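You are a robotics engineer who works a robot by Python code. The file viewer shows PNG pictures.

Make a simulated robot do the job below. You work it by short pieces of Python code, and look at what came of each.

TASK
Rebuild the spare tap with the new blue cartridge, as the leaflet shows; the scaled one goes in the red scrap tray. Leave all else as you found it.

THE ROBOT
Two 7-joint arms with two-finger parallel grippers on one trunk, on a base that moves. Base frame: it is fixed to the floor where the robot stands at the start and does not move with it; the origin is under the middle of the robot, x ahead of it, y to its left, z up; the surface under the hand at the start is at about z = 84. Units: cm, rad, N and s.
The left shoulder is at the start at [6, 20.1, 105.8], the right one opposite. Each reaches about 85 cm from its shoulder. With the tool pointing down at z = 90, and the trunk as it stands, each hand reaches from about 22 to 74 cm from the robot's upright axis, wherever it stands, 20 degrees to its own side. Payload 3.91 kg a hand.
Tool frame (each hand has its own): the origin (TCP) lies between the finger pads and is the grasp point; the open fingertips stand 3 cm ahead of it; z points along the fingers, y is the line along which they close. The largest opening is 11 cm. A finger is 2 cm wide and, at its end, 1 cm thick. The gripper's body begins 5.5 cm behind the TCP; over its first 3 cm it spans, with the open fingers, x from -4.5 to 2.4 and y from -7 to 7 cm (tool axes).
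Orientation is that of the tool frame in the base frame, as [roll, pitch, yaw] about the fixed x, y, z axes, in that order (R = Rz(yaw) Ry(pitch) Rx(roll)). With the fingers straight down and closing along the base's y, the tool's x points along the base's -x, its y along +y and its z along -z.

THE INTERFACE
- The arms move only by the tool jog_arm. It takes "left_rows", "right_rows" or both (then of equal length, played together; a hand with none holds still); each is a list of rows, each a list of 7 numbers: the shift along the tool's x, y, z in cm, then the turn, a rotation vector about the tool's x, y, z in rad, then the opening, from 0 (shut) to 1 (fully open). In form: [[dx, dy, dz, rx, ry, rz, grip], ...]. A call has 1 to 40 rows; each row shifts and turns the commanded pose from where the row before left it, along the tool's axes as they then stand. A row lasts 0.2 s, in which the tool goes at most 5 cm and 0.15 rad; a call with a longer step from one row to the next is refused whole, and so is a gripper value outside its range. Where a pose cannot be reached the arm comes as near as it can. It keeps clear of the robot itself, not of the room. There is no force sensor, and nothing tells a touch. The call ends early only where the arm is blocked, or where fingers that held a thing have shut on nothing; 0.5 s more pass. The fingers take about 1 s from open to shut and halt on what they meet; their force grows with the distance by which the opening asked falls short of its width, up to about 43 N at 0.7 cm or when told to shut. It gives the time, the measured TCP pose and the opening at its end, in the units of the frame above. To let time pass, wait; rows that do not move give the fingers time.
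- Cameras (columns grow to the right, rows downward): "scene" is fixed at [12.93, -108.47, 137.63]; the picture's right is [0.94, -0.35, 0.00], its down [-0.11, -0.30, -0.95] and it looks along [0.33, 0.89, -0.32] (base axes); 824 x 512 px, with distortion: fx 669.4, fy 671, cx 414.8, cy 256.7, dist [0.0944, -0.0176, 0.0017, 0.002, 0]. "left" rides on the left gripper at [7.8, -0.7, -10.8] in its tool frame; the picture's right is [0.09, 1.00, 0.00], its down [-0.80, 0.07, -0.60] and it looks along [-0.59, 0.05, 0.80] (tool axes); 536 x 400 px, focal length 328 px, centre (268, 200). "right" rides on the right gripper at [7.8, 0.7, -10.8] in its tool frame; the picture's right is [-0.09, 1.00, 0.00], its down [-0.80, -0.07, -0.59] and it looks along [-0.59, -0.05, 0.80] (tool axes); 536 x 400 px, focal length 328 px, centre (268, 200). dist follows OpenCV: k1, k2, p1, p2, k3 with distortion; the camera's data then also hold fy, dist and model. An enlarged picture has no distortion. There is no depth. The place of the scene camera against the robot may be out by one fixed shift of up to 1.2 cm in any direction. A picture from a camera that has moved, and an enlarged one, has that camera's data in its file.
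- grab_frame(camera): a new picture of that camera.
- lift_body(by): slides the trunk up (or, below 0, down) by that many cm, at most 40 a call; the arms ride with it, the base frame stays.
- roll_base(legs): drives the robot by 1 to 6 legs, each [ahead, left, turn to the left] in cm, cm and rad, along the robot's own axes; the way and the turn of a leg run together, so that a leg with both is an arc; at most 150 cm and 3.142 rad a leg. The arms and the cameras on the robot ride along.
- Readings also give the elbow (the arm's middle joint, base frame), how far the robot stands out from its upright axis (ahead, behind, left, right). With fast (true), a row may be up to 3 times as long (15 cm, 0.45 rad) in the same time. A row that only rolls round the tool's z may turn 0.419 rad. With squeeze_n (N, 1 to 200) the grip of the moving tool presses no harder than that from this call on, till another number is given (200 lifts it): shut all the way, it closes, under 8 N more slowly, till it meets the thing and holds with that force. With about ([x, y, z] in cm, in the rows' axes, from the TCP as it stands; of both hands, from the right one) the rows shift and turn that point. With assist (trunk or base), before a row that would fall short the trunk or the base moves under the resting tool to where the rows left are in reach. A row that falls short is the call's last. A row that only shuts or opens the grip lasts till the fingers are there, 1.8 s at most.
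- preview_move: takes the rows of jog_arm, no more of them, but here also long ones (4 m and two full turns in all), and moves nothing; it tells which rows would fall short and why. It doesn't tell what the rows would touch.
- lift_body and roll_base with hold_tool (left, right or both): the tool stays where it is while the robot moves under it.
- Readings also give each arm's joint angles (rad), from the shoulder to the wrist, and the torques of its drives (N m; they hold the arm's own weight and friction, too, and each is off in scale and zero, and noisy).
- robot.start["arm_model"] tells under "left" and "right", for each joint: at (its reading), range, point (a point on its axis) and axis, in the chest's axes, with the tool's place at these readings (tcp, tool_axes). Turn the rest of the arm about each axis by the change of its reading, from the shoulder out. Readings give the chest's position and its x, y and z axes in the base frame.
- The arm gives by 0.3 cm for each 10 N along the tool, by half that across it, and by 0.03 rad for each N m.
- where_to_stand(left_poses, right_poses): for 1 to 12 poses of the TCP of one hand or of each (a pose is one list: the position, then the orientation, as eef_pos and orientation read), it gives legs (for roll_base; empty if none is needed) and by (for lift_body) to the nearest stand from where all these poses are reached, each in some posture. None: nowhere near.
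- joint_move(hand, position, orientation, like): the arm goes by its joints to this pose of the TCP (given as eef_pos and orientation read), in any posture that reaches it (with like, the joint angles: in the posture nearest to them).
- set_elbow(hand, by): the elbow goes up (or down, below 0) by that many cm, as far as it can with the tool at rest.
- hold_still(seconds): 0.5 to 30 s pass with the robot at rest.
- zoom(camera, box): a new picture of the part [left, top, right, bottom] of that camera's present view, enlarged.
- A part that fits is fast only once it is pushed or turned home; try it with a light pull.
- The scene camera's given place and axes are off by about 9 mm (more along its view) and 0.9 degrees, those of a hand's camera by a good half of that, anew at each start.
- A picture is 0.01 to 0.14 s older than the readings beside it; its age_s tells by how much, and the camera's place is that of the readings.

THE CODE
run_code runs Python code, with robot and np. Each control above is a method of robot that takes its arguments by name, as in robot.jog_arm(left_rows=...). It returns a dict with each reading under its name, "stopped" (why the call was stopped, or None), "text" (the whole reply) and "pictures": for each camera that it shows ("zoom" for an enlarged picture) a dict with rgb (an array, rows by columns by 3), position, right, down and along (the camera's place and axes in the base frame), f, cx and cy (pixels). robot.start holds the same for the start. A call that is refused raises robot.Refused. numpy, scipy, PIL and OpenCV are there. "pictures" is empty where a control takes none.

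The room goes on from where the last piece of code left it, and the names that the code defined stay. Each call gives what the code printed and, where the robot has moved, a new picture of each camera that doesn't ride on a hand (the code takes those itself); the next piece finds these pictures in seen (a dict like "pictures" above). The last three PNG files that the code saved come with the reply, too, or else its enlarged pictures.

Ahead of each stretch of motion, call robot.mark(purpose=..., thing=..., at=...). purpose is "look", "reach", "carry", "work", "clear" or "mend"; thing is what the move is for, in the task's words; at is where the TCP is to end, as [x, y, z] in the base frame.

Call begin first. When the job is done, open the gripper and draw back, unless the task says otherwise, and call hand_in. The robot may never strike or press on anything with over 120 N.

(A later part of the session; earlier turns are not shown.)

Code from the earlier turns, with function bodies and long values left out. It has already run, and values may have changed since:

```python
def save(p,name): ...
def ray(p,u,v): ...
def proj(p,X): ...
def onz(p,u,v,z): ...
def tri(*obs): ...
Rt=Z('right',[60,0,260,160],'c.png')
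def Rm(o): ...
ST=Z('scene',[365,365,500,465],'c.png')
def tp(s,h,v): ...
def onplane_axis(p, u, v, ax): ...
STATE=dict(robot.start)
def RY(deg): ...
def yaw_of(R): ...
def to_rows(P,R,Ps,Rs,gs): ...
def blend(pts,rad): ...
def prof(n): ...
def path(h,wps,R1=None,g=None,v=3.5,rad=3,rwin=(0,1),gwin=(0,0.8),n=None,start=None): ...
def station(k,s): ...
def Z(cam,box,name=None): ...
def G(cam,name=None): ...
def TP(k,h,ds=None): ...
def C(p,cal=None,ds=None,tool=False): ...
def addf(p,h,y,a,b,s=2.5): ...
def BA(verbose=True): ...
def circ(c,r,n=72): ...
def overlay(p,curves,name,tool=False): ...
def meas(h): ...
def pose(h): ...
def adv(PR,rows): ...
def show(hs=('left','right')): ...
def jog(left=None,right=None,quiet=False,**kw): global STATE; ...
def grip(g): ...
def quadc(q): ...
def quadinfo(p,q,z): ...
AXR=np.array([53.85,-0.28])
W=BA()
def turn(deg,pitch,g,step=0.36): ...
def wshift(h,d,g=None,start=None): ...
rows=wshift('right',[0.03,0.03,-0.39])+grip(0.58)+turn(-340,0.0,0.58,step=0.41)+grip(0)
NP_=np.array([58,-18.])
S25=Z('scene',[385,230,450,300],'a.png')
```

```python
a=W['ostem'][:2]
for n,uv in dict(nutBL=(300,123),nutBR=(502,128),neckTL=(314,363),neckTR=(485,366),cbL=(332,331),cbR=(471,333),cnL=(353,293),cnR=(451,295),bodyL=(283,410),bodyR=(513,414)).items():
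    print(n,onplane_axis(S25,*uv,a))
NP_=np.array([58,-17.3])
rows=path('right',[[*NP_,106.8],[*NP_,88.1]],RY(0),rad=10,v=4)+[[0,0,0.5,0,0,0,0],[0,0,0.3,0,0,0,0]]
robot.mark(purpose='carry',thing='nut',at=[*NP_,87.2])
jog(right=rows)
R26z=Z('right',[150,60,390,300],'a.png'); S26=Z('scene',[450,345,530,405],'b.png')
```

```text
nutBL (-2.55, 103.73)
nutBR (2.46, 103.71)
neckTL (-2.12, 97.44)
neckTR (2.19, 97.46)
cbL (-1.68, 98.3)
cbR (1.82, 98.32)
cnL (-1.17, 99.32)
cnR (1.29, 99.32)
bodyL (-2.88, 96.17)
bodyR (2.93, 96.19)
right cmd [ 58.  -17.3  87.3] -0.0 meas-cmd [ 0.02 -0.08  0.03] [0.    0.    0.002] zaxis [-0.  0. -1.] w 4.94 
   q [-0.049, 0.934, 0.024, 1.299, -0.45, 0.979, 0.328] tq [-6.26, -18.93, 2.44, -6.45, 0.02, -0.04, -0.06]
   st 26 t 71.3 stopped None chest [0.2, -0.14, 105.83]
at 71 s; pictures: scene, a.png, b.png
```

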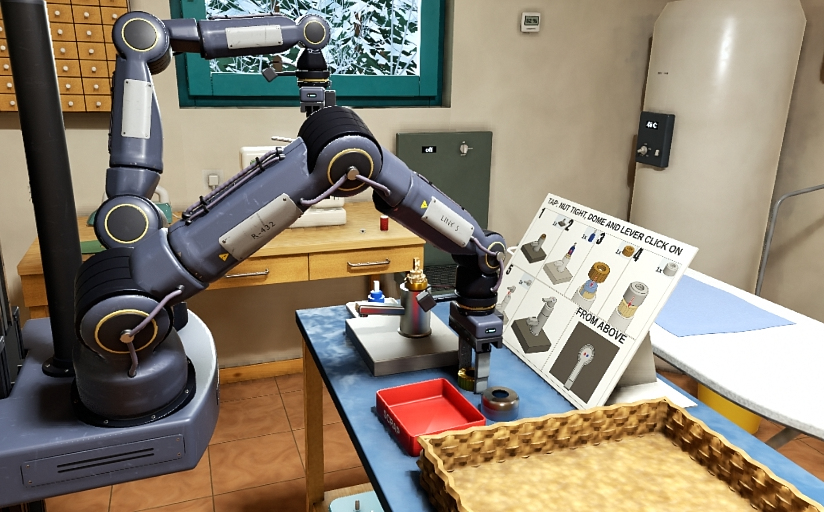

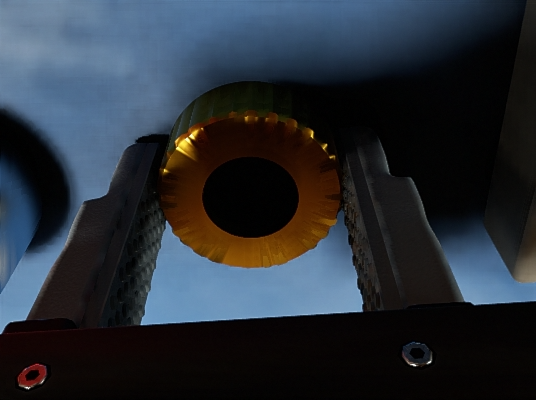

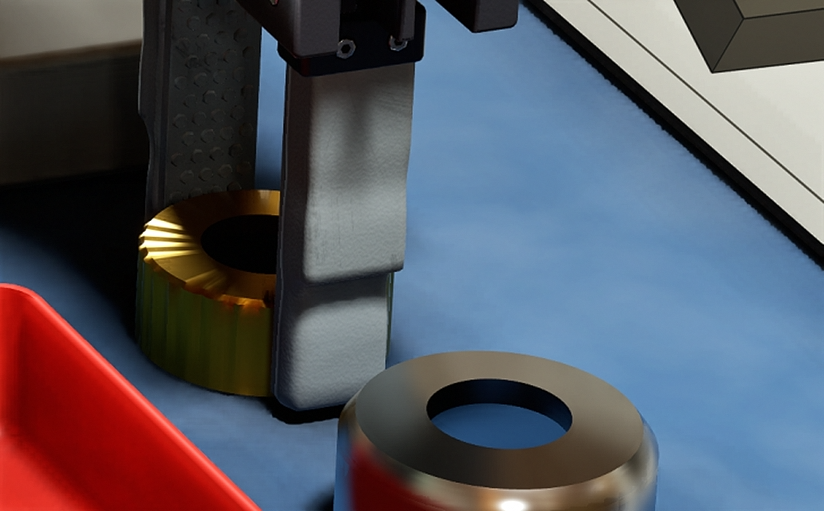

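```python
jog(right=[[0,0,0.17,0,0,0,0]]+grip(0.59)); NUT_PUT=pose('right')
R27z=Z('right',[150,60,390,300],'a.png')
rows=path('right',[[*NP_,108.5],[*AXR,108.5],[*AXR,102.5]],RY(-0.7),g=0.27,rad=[10,4],v=4,gwin=(0.25,0.7))
robot.mark(purpose='reach',thing='scaled cartridge',at=[*AXR,102.5])
jog(right=rows)
R28z=Z('right',[190,90,350,210],'b.png'); S28=Z('scene',[385,230,450,300],'c.png')
```

```text
right cmd [ 58.   -17.3   87.13] -0.0 meas-cmd [-0.01 -0.    0.12] [0.    0.    0.002] zaxis [-0.  0. -1.] w 6.47 
   q [-0.051, 0.939, 0.024, 1.292, -0.449, 0.981, 0.33] tq [-5.9, -18.56, 2.23, -5.84, 0.01, -0.1, 0.0]
   st 27 t 72.3 stopped None chest [0.19, -0.13, 105.83]
right cmd [ 53.85  -0.28 102.5 ] -0.7 meas-cmd [ 0.16  0.02 -0.09] [ 0.002 -0.003 -0.002] zaxis [ 0.003  0.002 -1.   ] w 2.96 
   q [-0.422, 0.846, 0.098, 1.159, -0.394, 1.328, 0.639] tq [-5.03, -16.86, 1.97, -7.01, 0.0, -0.14, -0.06]
   st 28 t 75.3 stopped None chest [0.18, -0.09, 105.79]
at 75 s; pictures: scene, a.png, b.png, c.png
```

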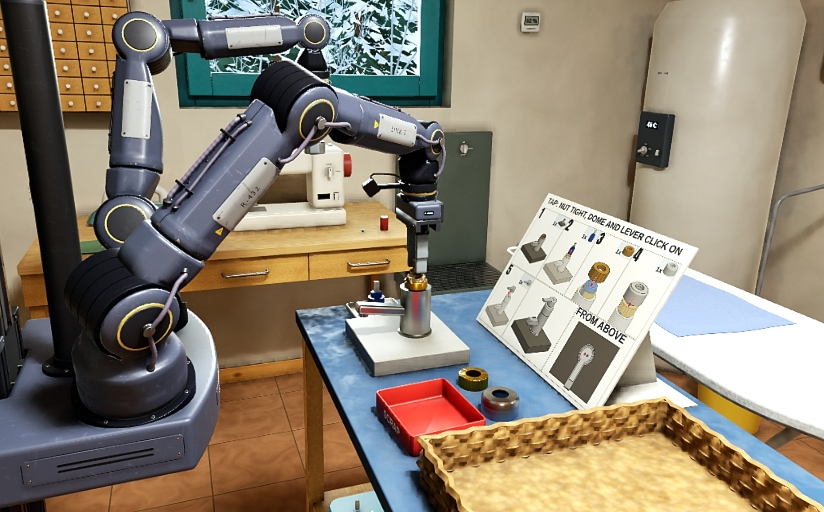

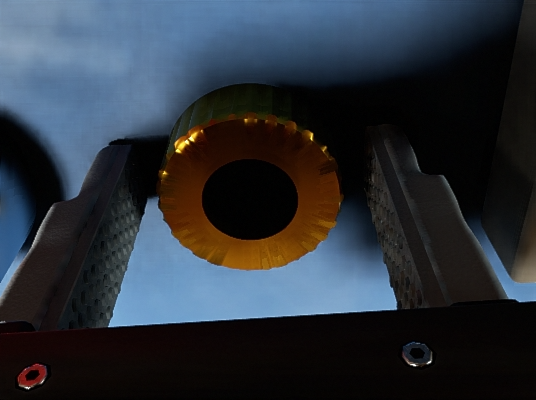

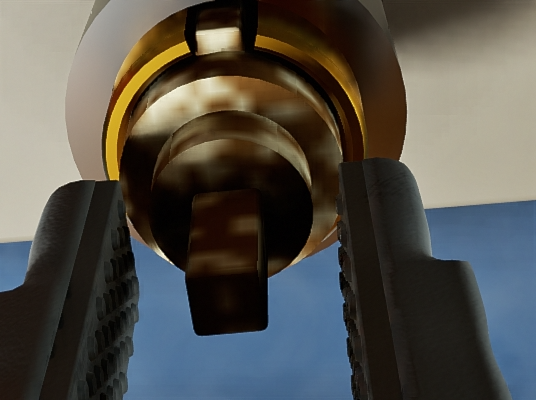

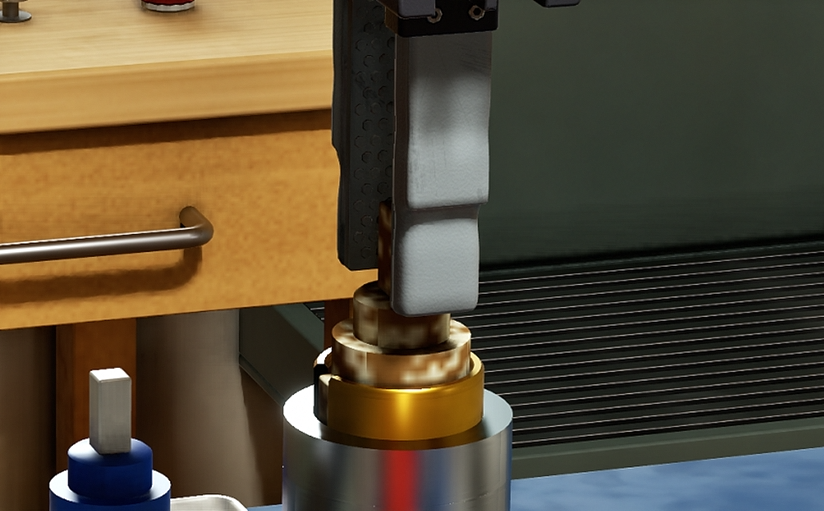

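```python
def tq(p,q,z):
    X=np.array([onz(C(p,tool=True),u,v,z) for u,v in q]); e=np.roll(X,-1,0)-X
    print('tool c',X.mean(0),'len',np.linalg.norm(e,axis=1),'ang',np.degrees(np.arctan2(e[:,1],e[:,0]))); return X.mean(0)
c=tq(R28z,[(184,276),(266,271),(268,330),(194,336)],0.75)
tq(R28z,[(195,30),(240,27),(243,50),(198,53)],5.05)
dy=float(np.clip(c[1],-0.15,0.15))
jog(right=[[0,dy,0,0,0,0,0.2]]+grip(0)); CART_ON=pose('right')
R29z=Z('right',[190,90,350,210],'a.png'); S29=Z('scene',[385,230,450,300])
robot.mark(purpose='work',thing='scaled cartridge',at=[*AXR,107.5])
jog(right=[[0,0,-d,0,0,0,0] for d in(0.2,0.4,0.6,0.8,1.0,1.2,0.8)])
R30z=Z('right',[190,70,350,190],'b.png'); S30=Z('scene',[385,230,450,300],'c.png')
```

```text
tool c [ 0.226 -0.037  0.75 ] len [1.026 0.893 0.965 0.919] ang [  90.91  -177.003  -90.618   -0.895]
tool c [ 2.093 -0.063  5.05 ] len [0.667 0.35  0.675 0.35 ] ang [ 91.053 178.117 -88.99   -0.478]
right cmd [ 53.85   -0.317 102.5  ] -0.7 meas-cmd [ 0.21   0.027 -0.13 ] [-0.004 -0.002 -0.001] zaxis [ 0.002 -0.004 -1.   ] w 0.86 
   q [-0.424, 0.845, 0.098, 1.161, -0.394, 1.33, 0.639] tq [-5.48, -15.71, 2.4, -6.27, 0.12, -0.04, -0.04]
   st 29 t 76.2 stopped None chest [0.17, -0.09, 105.8]
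right cmd [ 53.85   -0.317 107.5  ] -0.7 meas-cmd [-0.12   0.117 -0.11 ] [-0.002 -0.002 -0.001] zaxis [ 0.002 -0.002 -1.   ] w 0.86 
   q [-0.454, 0.812, 0.103, 1.063, -0.38, 1.463, 0.623] tq [-5.13, -17.16, 2.36, -7.0, 0.06, -0.14, -0.01]
   st 30 t 78.6 stopped None chest [0.17, -0.09, 105.79]
at 79 s; pictures: scene, a.png, b.png, c.png
```

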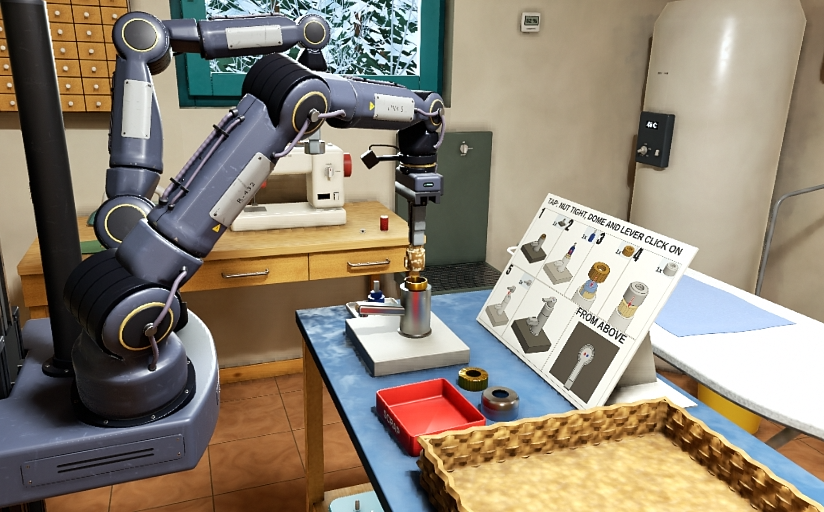

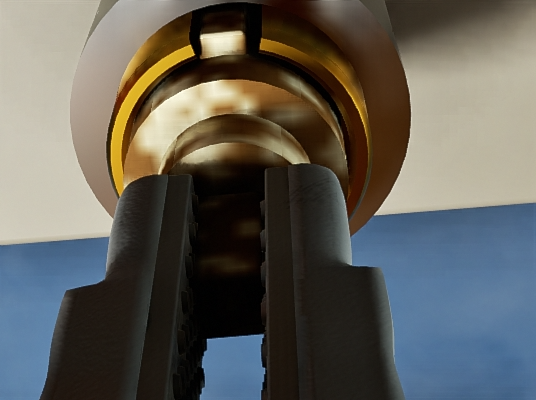

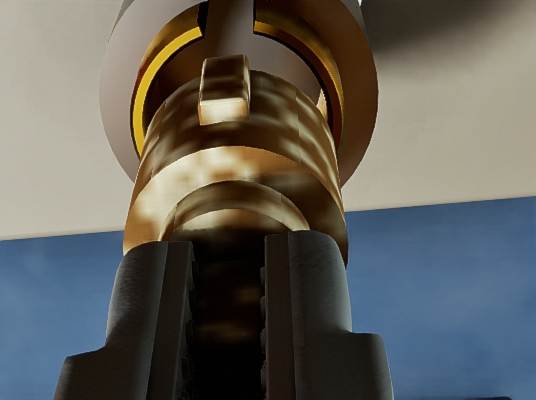

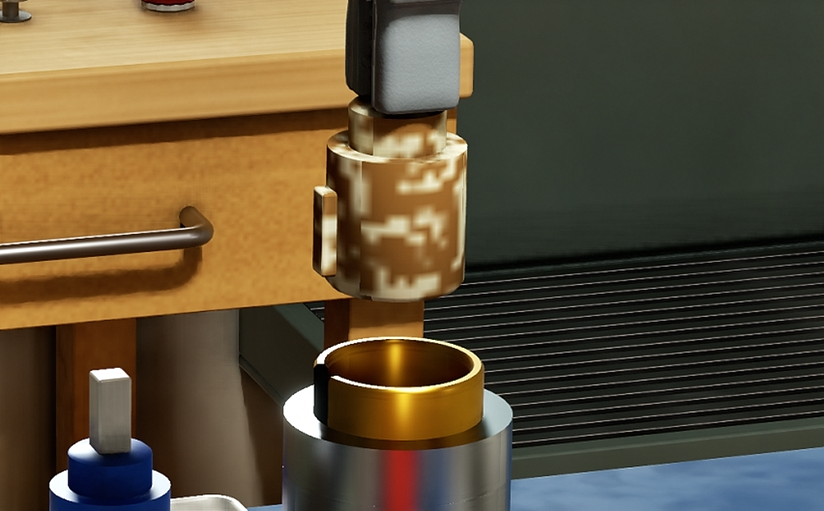

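```python
print(onplane_axis(S30,326,280,a),onplane_axis(S30,465,282,a))
print('floor',tri((C(ST),458,160),(C(Rt),418,284)))
TRY=np.array([46.3,-26.7])
rows=path('right',[[*TRY,108.5],[*TRY,93.0]],RY(0),rad=9,v=4)+[[0,0,0.45,0,0,0,0],[0,0,0.3,0,0,0,0]]
print(robot.preview_move(right_rows=rows)['text'])
robot.mark(purpose='carry',thing='scaled cartridge',at=[*TRY,92.2])
jog(right=rows)
S31=Z('scene',[375,360,495,460],'a.png'); L31t=Z('left',[0,150,107,230],'b.png'); L31c=Z('left',[160,95,227,145],'c.png'); S31n=Z('scene',[395,260,440,300])
```

```text
(-1.85, 99.65) (1.63, 99.67)
floor (array([ 51.012, -20.559,  84.837]), [0.08, 0.08])
every row is in reach
right cmd [ 46.3  -26.7   92.25] -0.0 meas-cmd [ 0.07 -0.19 -0.12] [-0.001 -0.005 -0.008] zaxis [ 0.005 -0.001 -1.   ] w 0.86 
   q [0.051, 0.518, -0.063, 1.772, -0.424, 0.855, 0.18] tq [-4.64, -12.08, 1.9, -5.04, 0.02, -0.05, 0.02]
   st 31 t 82.0 stopped None chest [0.22, 0.09, 105.69]
at 82 s; pictures: scene, a.png, b.png, c.png
```

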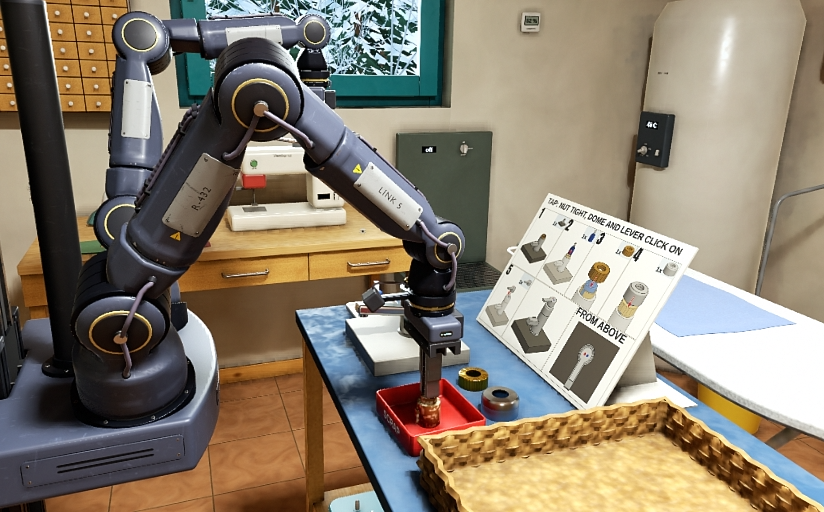

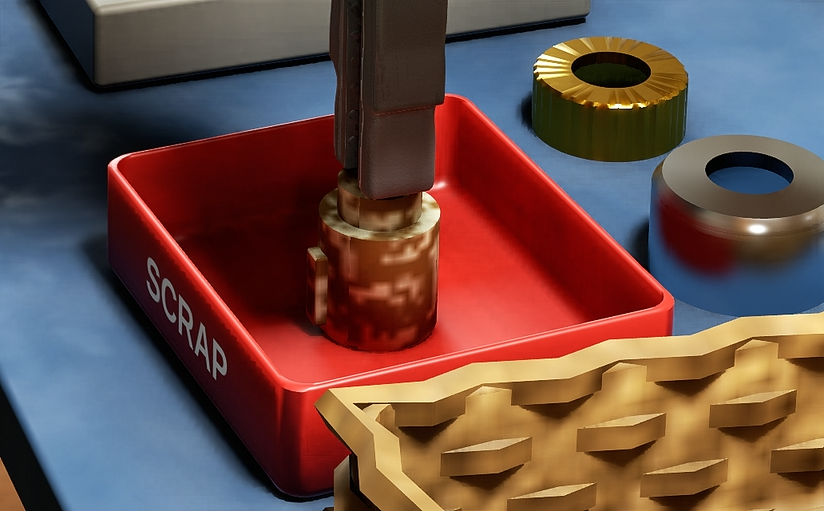

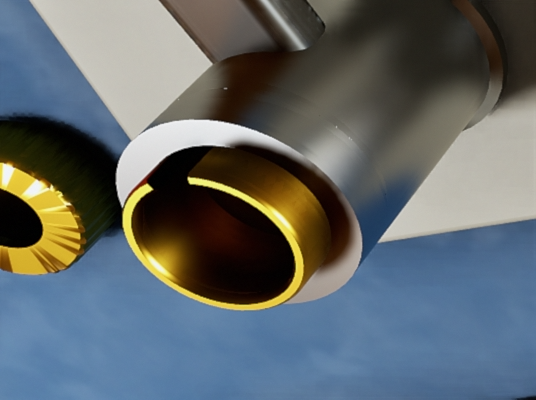

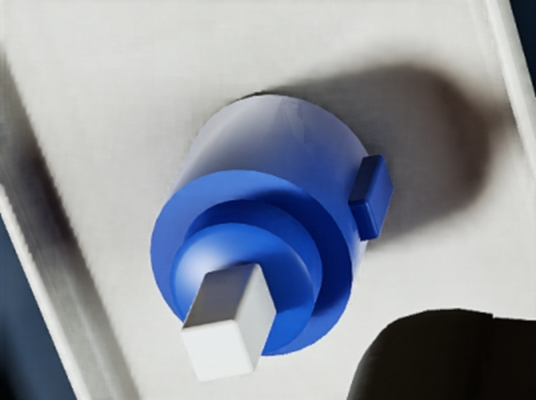

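```python
qn2=[(182,328),(235,320),(255,372),(200,383)]
quadinfo(L31c,qn2,W['stem'][2]); lug=np.mean([onz(C(L31c),u,v,W['stem'][2]-4.3) for u,v in[(349,204),(366,201),(379,237),(362,240)]],0); d=lug-W['stem']; print('lug',d,np.degrees(np.arctan2(d[1],d[0])))
jog(right=grip(0.3))
CX=W['stem'][:2].copy()
rows=path('right',[[*TRY,104],[*CX,104],[*CX,95.5]],RY(-88),rad=[8,7],v=4.2,rwin=(0.1,0.95))
print(len(rows),robot.preview_move(right_rows=rows)['text'])
robot.mark(purpose='reach',thing='new blue cartridge',at=[*CX,92.2])
jog(right=rows)
R33z=Z('right',[200,70,333,170],'a.png'); S33=Z('scene',[345,250,425,320],'b.png'); L33=G('left','c.png')
```

```text
c [51.899 18.015 91.386] len [0.888 0.953 0.95  1.   ] ang [ 88.751   1.831 -88.292 178.221]
lug [-0.036  2.045 -4.3  ] 91.00659786950031
right cmd [ 46.3  -26.7   92.25] -0.0 meas-cmd [ 0.04 -0.15 -0.13] [-0.001 -0.003 -0.008] zaxis [ 0.003 -0.001 -1.   ] w 3.29 
   q [0.049, 0.518, -0.065, 1.773, -0.424, 0.855, 0.182] tq [-4.78, -13.43, 2.12, -5.4, 0.0, -0.04, 0.02]
   st 32 t 83.3 stopped None chest [0.23, 0.09, 105.68]
18 every row is in reach
right cmd [51.891 17.855 95.5  ] -88.0 meas-cmd [ 0.009 -0.035  0.02 ] [ 0.002 -0.002 -0.001] zaxis [ 0.002  0.002 -1.   ] w 3.29 
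   q [-0.764, 1.257, -0.159, 0.775, -0.119, 1.34, 2.276] tq [-5.53, -21.15, 0.65, -7.23, 0.02, -0.19, -0.03]
   st 33 t 87.8 stopped None chest [0.22, 0.15, 105.75]
at 88 s; pictures: scene, a.png, b.png, c.png
```

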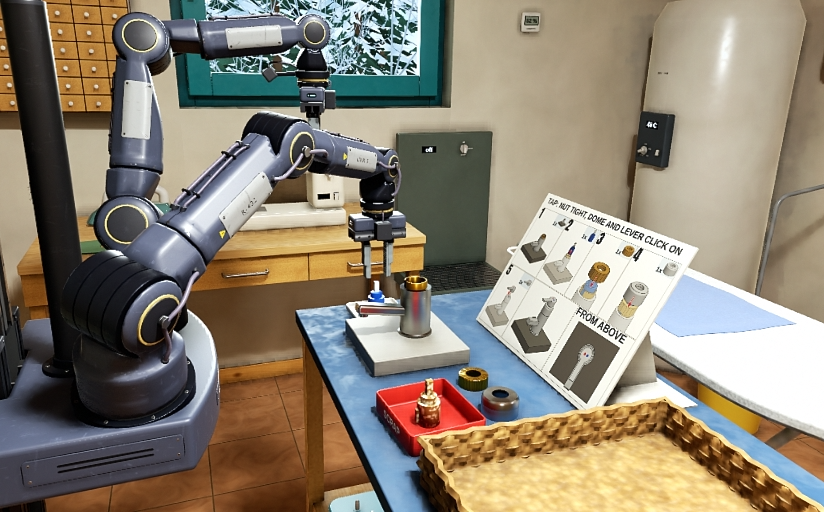

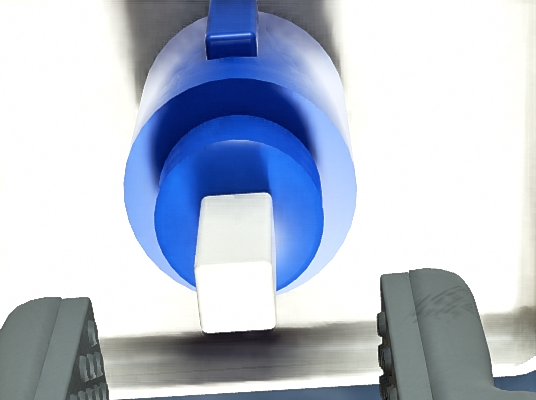

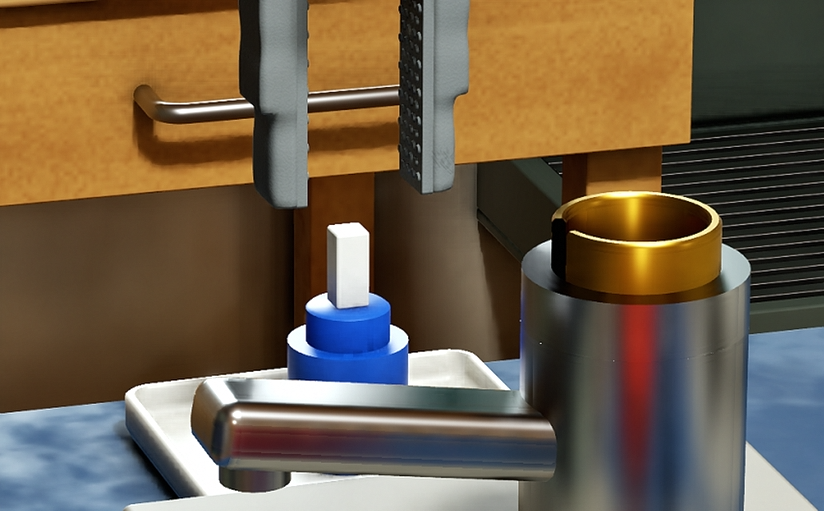

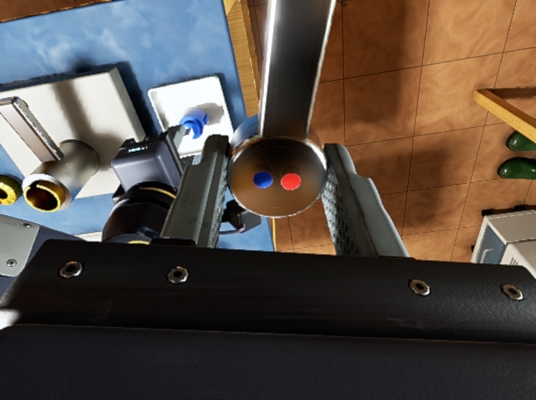

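```python
zt=95.5-W['stem'][2]
c=tq(R33z,[(194,265),(274,260),(276,329),(202,334)],zt)
l=tq(R33z,[(205,35),(257,32),(258,57),(207,60)],zt+4.3)
print(np.degrees(np.arctan2(l[1]-c[1],l[0]-c[0])))
def tcirc(c,z,r): return circ([c[0],c[1],z],r)
overlay(R33z,[tcirc(c,zt+2.38,1.2),tcirc(c,zt+3.38,1.75),tcirc(c,zt+7.08,1.75)],'a.png',tool=True)
P,R=TP(33,'right')
overlay(S33,[[P+R@np.array([x,y,3]) for x in(-1,1) for y in(-1.65,1.65)],circ([*CX,89.0],1.2),circ([*CX,88.0],1.75)],'b.png')
```

```text
tool c [ 0.239 -0.069  4.114] len [0.998 0.964 0.956 0.97 ] ang [  91.065 -176.725  -89.377    0.794]
tool c [ 2.076 -0.029  8.414] len [0.749 0.355 0.743 0.356] ang [  91.67  -177.101  -88.424    1.914]
1.2593580776582292
at 88 s; pictures: a.png, b.png
```

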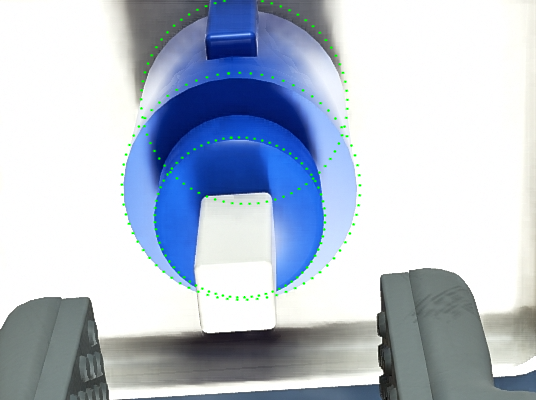

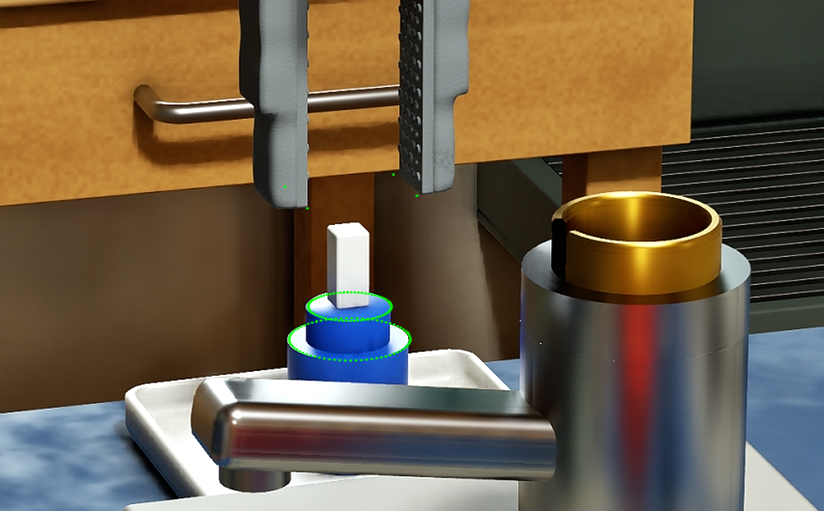

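```python
P,R=pose('right'); T=P+R@np.array([0.12,-0.07,3.35])
jog(right=path('right',[T+[0,0,2],T],RY(-89.2),g=0.2,v=1.6,rad=1)+grip(0))
R34z=Z('right',[190,70,350,190],'a.png')
rows=path('right',[[T[0],T[1],108.5],[*AXR,108.5],[*AXR,106.2]],RY(-0.7),rad=[7,2],v=3.5,rwin=(0.1,0.92))
print(len(rows),robot.preview_move(right_rows=rows)['text'])
if STATE['right_grip_width']>0.6:
    robot.mark(purpose='carry',thing='new blue cartridge',at=[*AXR,102.5])
    jog(right=rows)
R35z=Z('right',[190,70,350,190],'b.png'); S35=Z('scene',[385,230,450,300],'c.png')
```

```text
right cmd [51.816 17.973 92.15 ] -89.2 meas-cmd [ 0.014 -0.033 -0.09 ] [-0.001  0.002 -0.004] zaxis [-0.002 -0.001 -1.   ] w 0.89 
   q [-0.757, 1.302, -0.166, 0.798, -0.112, 1.276, 2.3] tq [-5.5, -21.24, 0.66, -7.02, 0.05, -0.14, -0.03]
   st 34 t 89.7 stopped None chest [0.22, 0.15, 105.75]
16 every row is in reach
right cmd [ 53.85  -0.28 106.2 ] -0.7 meas-cmd [-0.03 -0.13 -0.08] [ 0.003  0.001 -0.002] zaxis [-0.001  0.003 -1.   ] w 0.88 
   q [-0.45, 0.815, 0.089, 1.091, -0.372, 1.424, 0.621] tq [-5.3, -17.27, 2.36, -7.14, 0.1, -0.15, -0.05]
   st 35 t 93.6 stopped None chest [0.27, 0.12, 105.73]
at 94 s; pictures: scene, a.png, b.png, c.png
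```

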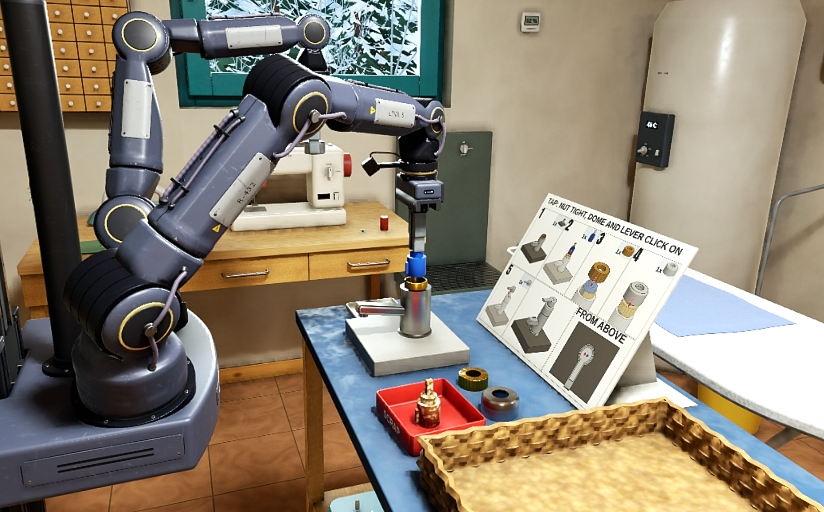

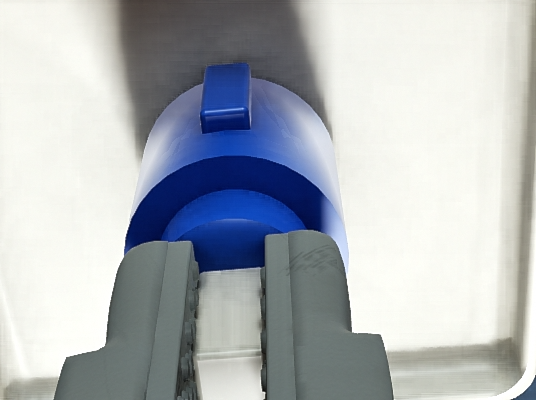

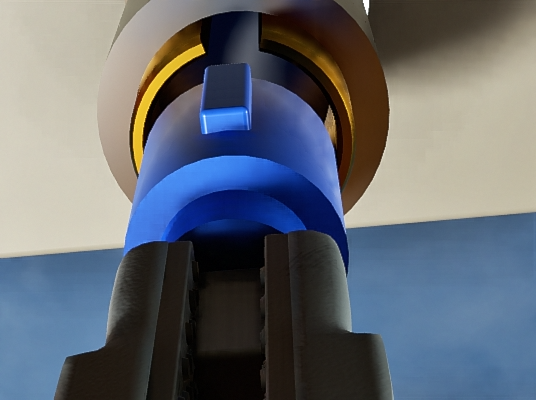

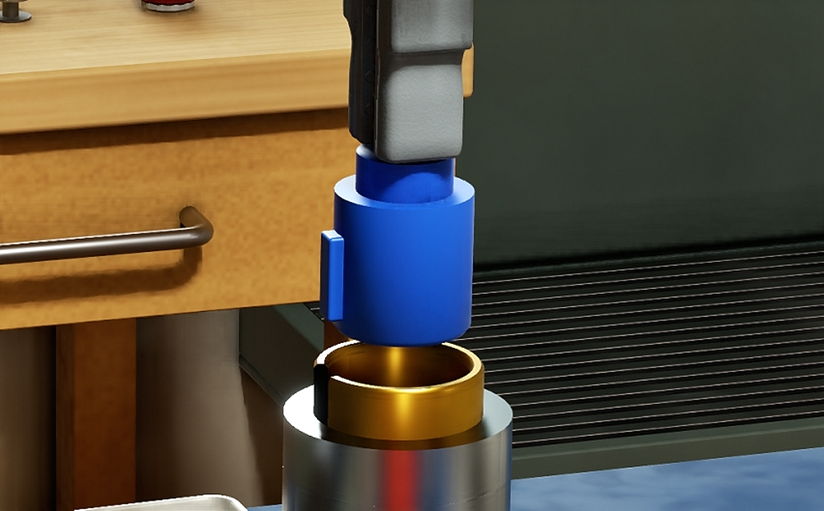

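```python
print([onplane_axis(S35,*uv,a) for uv in[(333,325),(472,327),(334,187),(475,190),(314,363),(485,366)]])
zn=106.12-97.45
s_=tq(R35z,[(201,42),(261,38),(259,49),(205,53)],zn)
l_=tq(R35z,[(200,113),(250,109),(251,130),(202,134)],5.06)
print('neck sides',onz(C(R35z,tool=True),133,150,zn),onz(C(R35z,tool=True),354,130,zn),'body',onz(C(R35z,tool=True),97,125,zn+1.28),onz(C(R35z,tool=True),389,115,zn+1.28))
overlay(R35z,[tcirc([0.05,0.07],zn,2.13),tcirc([0.05,0.07],zn+1.28,2.88),tcirc([0.08,0],4.15,1.73),tcirc([0.08,0],7.8,1.73)],'a.png',tool=True)
L35t=Z('left',[0,150,107,230],'b.png')
```

```text
[(-1.66, 98.46), (1.84, 98.48), (-1.68, 102.09), (1.83, 102.08), (-2.12, 97.44), (2.19, 97.46)]
tool c [1.868 0.04  8.67 ] len [1.058 0.194 0.959 0.202] ang [  91.15  -164.692  -89.286  -13.789]
tool c [1.854 0.012 5.06 ] len [0.749 0.323 0.743 0.325] ang [  90.248 -177.514  -89.897    1.392]
neck sides [ 0.11  -1.985  8.67 ] [0.142 2.143 8.67 ] body [ 0.174 -2.803  9.95 ] [-0.116  2.912  9.95 ]
at 94 s; pictures: a.png, b.png
```

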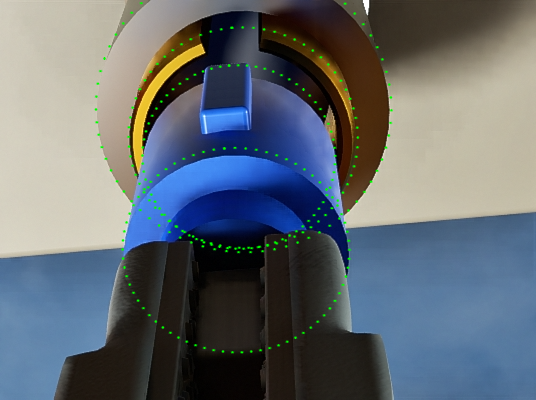

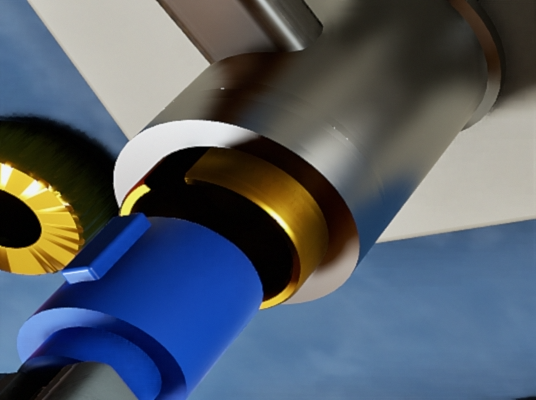

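```python
jog(right=wshift('right',[-0.03,0.05,-0.4])+[[0,0,d,0,0,0,0] for d in(0.4,0.4,0.5,0.6,0.6,0.5,0.3,0.2)])
R36z=Z('right',[190,70,350,190],'a.png'); S36=Z('scene',[385,230,450,300],'b.png')
```

```text
right cmd [ 53.82  -0.23 102.3 ] -0.7 meas-cmd [-0.07  0.03  0.12] [ 0.003 -0.    -0.002] zaxis [ 0.     0.003 -1.   ] w 0.88 
   q [-0.433, 0.841, 0.079, 1.169, -0.379, 1.319, 0.637] tq [-5.43, -15.33, 1.88, -5.6, 0.03, -0.29, 0.02]
   st 36 t 95.6 stopped None chest [0.25, 0.12, 105.74]
at 96 s; pictures: scene, a.png, b.png
```

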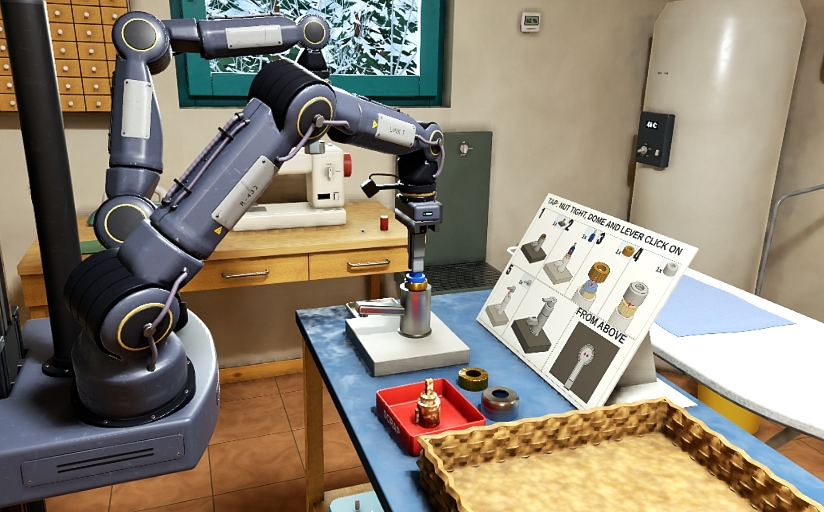

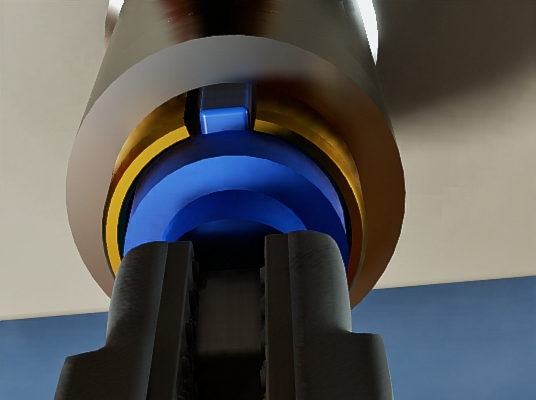

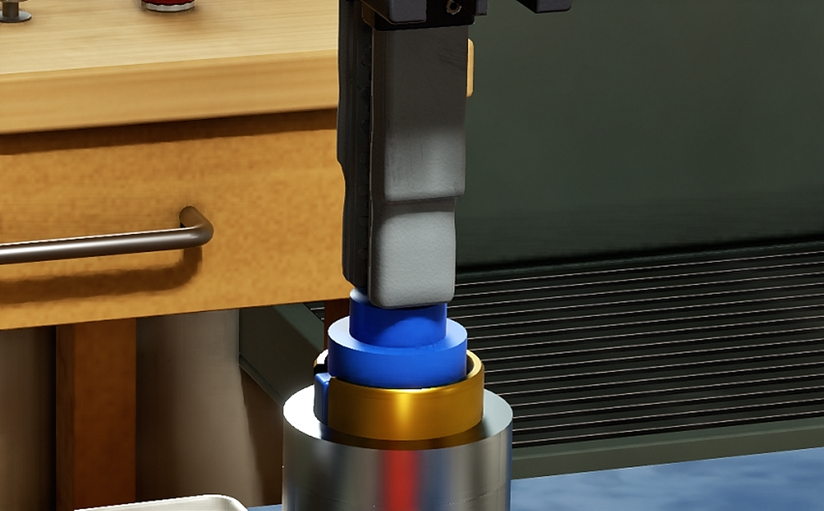

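```python
robot.mark(purpose='work',thing='new blue cartridge',at=[*AXR,102.2])
jog(right=wshift('right',[0.05,-0.02,-0.15])+[[0,0,0.2,0,0,0,0]])
S37=Z('scene',[385,230,450,300],'a.png')
robot.mark(purpose='clear',thing='new blue cartridge',at=[*AXR,106])
jog(right=[[0,0,-0.4,0,0,0,0]]+grip(0.3))
R38z=Z('right',[190,90,350,210],'b.png'); S38=Z('scene',[385,230,450,300],'c.png')
```

```text
right cmd [ 53.87  -0.25 101.95] -0.7 meas-cmd [-0.09  0.07  0.47] [ 0.001  0.001 -0.003] zaxis [-0.001  0.001 -1.   ] w 0.88 
   q [-0.435, 0.845, 0.079, 1.162, -0.379, 1.325, 0.635] tq [-5.12, -12.59, 1.64, -4.81, 0.24, -0.75, 0.03]
   st 37 t 96.2 stopped None chest [0.15, -0.0, 105.87]
right cmd [ 53.87  -0.25 102.35] -0.7 meas-cmd [-0.13  0.11 -0.08] [-0.003  0.    -0.005] zaxis [-0.    -0.003 -1.   ] w 3.29 
   q [-0.436, 0.845, 0.077, 1.166, -0.379, 1.323, 0.639] tq [-5.2, -17.27, 2.3, -6.63, 0.08, -0.17, -0.04]
   st 38 t 97.2 stopped None chest [0.2, 0.13, 105.88]
at 97 s; pictures: scene, a.png, b.png, c.png
```

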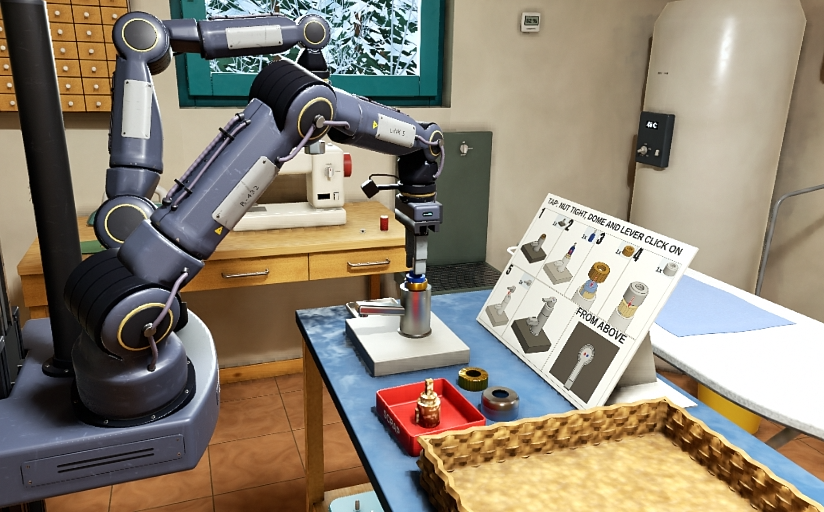

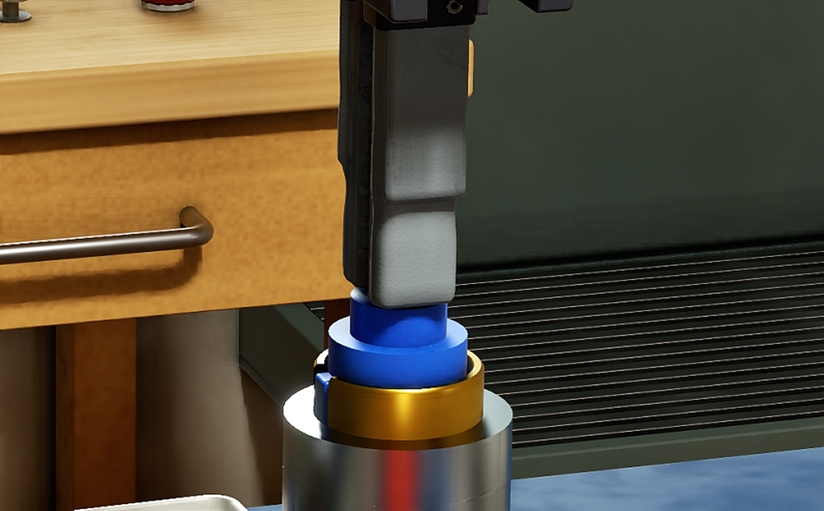

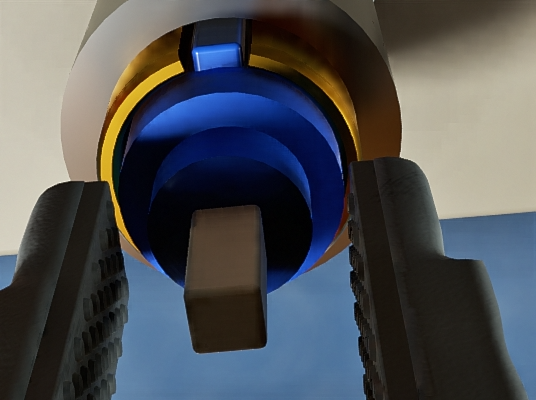

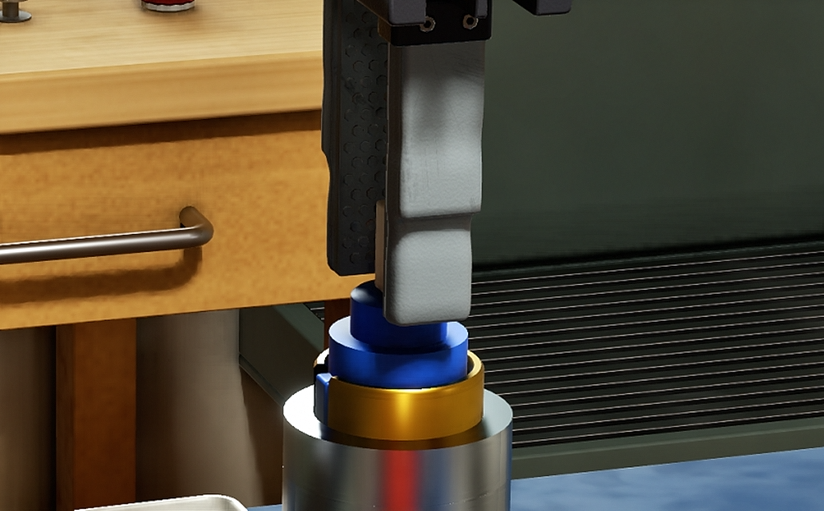

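```python
def fitc(p,uvs,z,tool=True):
    X=np.array([onz(C(p,tool=tool),u,v,z) for u,v in uvs])[:,:2]
    A=np.c_[2*X,np.ones(len(X))]; s=np.linalg.lstsq(A,(X**2).sum(1),rcond=None)[0]
    r=np.sqrt(s[2]+s[0]**2+s[1]**2); return s[:2],round(float(r),3),np.round(np.linalg.norm(X-s[:2],axis=1)-r,3)
c,r_,e=fitc(R27z,[(202,200),(298,199),(250,159),(250,240)],1.23); print(c,r_,e)
NW=(NUT_PUT[0]+NUT_PUT[1]@np.r_[c,0])[:2]; print(NW)
P,_=pose('right')
rows=path('right',[[P[0],P[1],108],[*NW,108],[*NW,87.25]],RY(100),g=0.6,rad=[2.8,9],v=4,rwin=(0.07,0.85),gwin=(0.05,0.6))
print(len(rows),robot.preview_move(right_rows=rows)['text'])
robot.mark(purpose='reach',thing='nut',at=[*NW,87.25])
jog(right=rows)
R39z=Z('right',[150,60,390,300],'a.png'); S39=Z('scene',[440,345,520,405],'b.png'); S39t=Z('scene',[385,230,450,300],'c.png')
```

```text
[-0.084 -0.025] 1.273 [-0.004 -0.004  0.004  0.004]
[ 58.084 -17.325]
19 every row is in reach
right cmd [ 58.084 -17.325  87.25 ] 100.0 meas-cmd [ 0.006  0.115 -0.03 ] [-0.002  0.002 -0.006] zaxis [-0.002 -0.002 -1.   ] w 6.56 
   q [0.11, 0.956, 0.307, 1.293, -0.702, 1.065, -1.269] tq [-6.03, -18.69, 3.32, -5.31, -0.08, -0.18, 0.02]
   st 39 t 101.2 stopped None chest [0.21, 0.08, 105.86]
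at 101 s; pictures: scene, a.png, b.png, c.png
```

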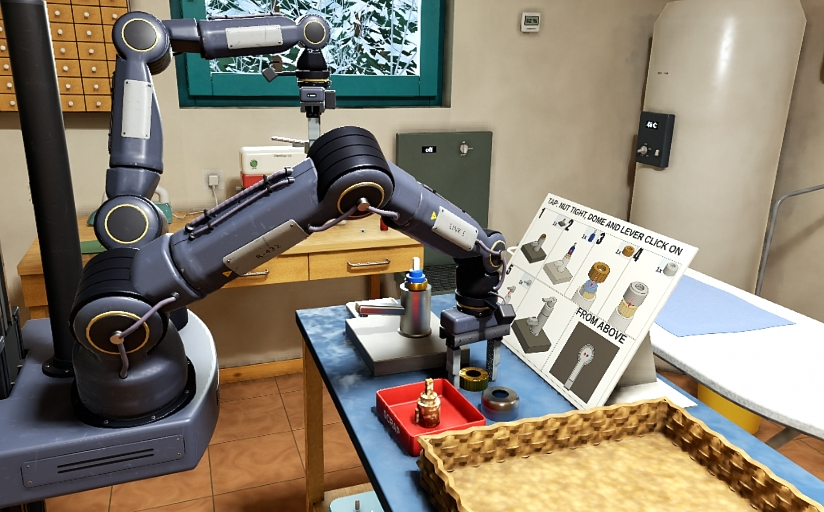

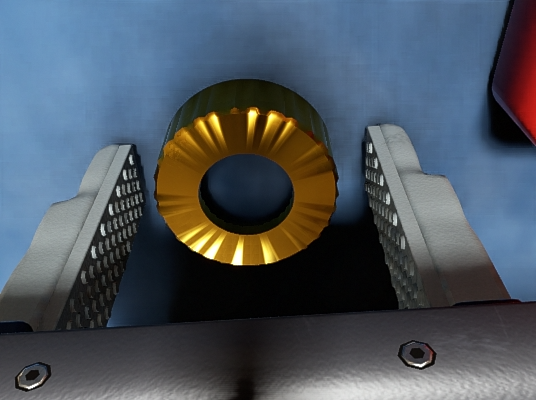

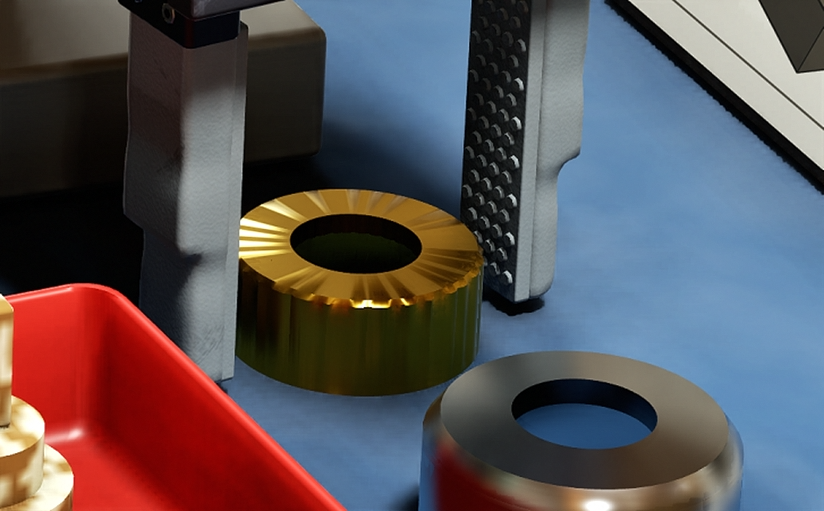

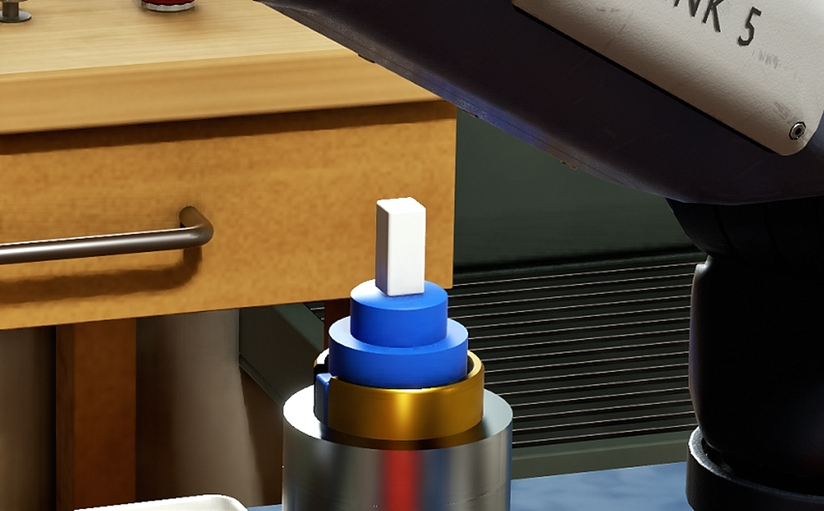

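```python
print(fitc(R39z,[(199,195),(294,194),(246,154),(246,234)],1.35))
jog(right=grip(0))
rows=path('right',[[*NW,109.5],[*AXR,109.5],[*AXR,105.5]],RY(220),rad=[9,3],v=4,rwin=(0.08,0.95))+[[0,0,d,0,0,0,0] for d in(0.7,0.9,0.9,0.8,0.5)]
print(len(rows),robot.preview_move(right_rows=rows)['text'])
PR=pose('right')
for r_ in rows:
    PR=adv(PR,[r_]); print(PR[0],round(yaw_of(PR[1])),end='; ')
```

```text
(array([ 0.021, -0.11 ]), 1.258, array([ 0.002,  0.002, -0.002, -0.002]))
right cmd [ 58.084 -17.325  87.25 ] 100.0 meas-cmd [-0.004  0.145 -0.06 ] [-0.003  0.    -0.006] zaxis [-0.    -0.003 -1.   ] w 4.81 
   q [0.108, 0.956, 0.305, 1.295, -0.703, 1.063, -1.265] tq [-5.7, -19.12, 3.46, -5.37, 0.01, -0.15, -0.06]
   st 40 t 102.6 stopped None chest [0.22, 0.08, 105.86]
25 every row is in reach
[ 58.084 -17.325  87.828] 100; [ 58.084 -17.325  88.985] 100; [ 58.084 -17.325  90.72 ] 101; [ 58.084 -17.325  93.033] 109; [ 58.084 -17.325  95.346] 117; [ 58.084 -17.325  97.659] 125; [ 58.084 -17.325  99.972] 134; [ 58.058 -17.22  102.281] 142; [ 57.941 -16.747 104.536] 150; [ 57.69  -15.736 106.59 ] 158; [ 57.283 -14.098 108.151] 166; [ 56.776 -12.056 109.088] 174; [ 56.226  -9.844 109.459] -178; [ 55.668  -7.599 109.5  ] -170; [ 55.111  -5.355 109.5  ] -162; [ 54.553  -3.11  109.497] -153; [ 54.037  -1.034 108.774] -145; [ 53.863  -0.332 107.232] -140; [ 53.85   -0.28  106.078] -140; [ 53.85  -0.28 105.5 ] -140; [ 53.85  -0.28 104.8 ] -140; [ 53.85  -0.28 103.9 ] -140; [ 53.85  -0.28 103.  ] -140; [ 53.85  -0.28 102.2 ] -140; [ 53.85  -0.28 101.7 ] -140;
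at 103 s; pictures: scene
```

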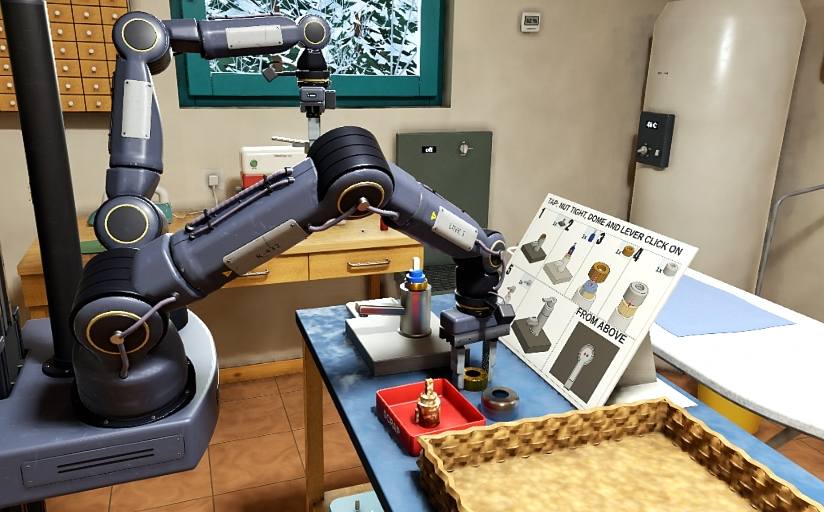

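```python
robot.mark(purpose='carry',thing='nut',at=[*AXR,100.5])
r=jog(right=rows); print([l for l in r['text'].split('\n') if 'allow' in l])
R41z=Z('right',[190,100,350,220],'a.png'); S41=Z('scene',[395,255,440,295],'b.png'); L41t=Z('left',[0,150,107,230],'c.png')
```

```text
right cmd [ 53.85  -0.28 101.7 ] -140.0 meas-cmd [ 0.04 -0.03 -0.08] [ 0.    -0.003 -0.005] zaxis [ 0.003  0.    -1.   ] w 4.81 
   q [-0.108, 0.958, 0.724, 1.173, -0.855, 1.482, -2.967] tq [-6.17, -17.64, 4.82, -5.73, 0.01, -0.1, -0.02]
   st 41 t 108.1 stopped None chest [0.3, 0.12, 105.79]
["right joints allow a turn about the tool's z of: [6.283, 0.0]"]
at 108 s; pictures: scene, a.png, b.png, c.png
```

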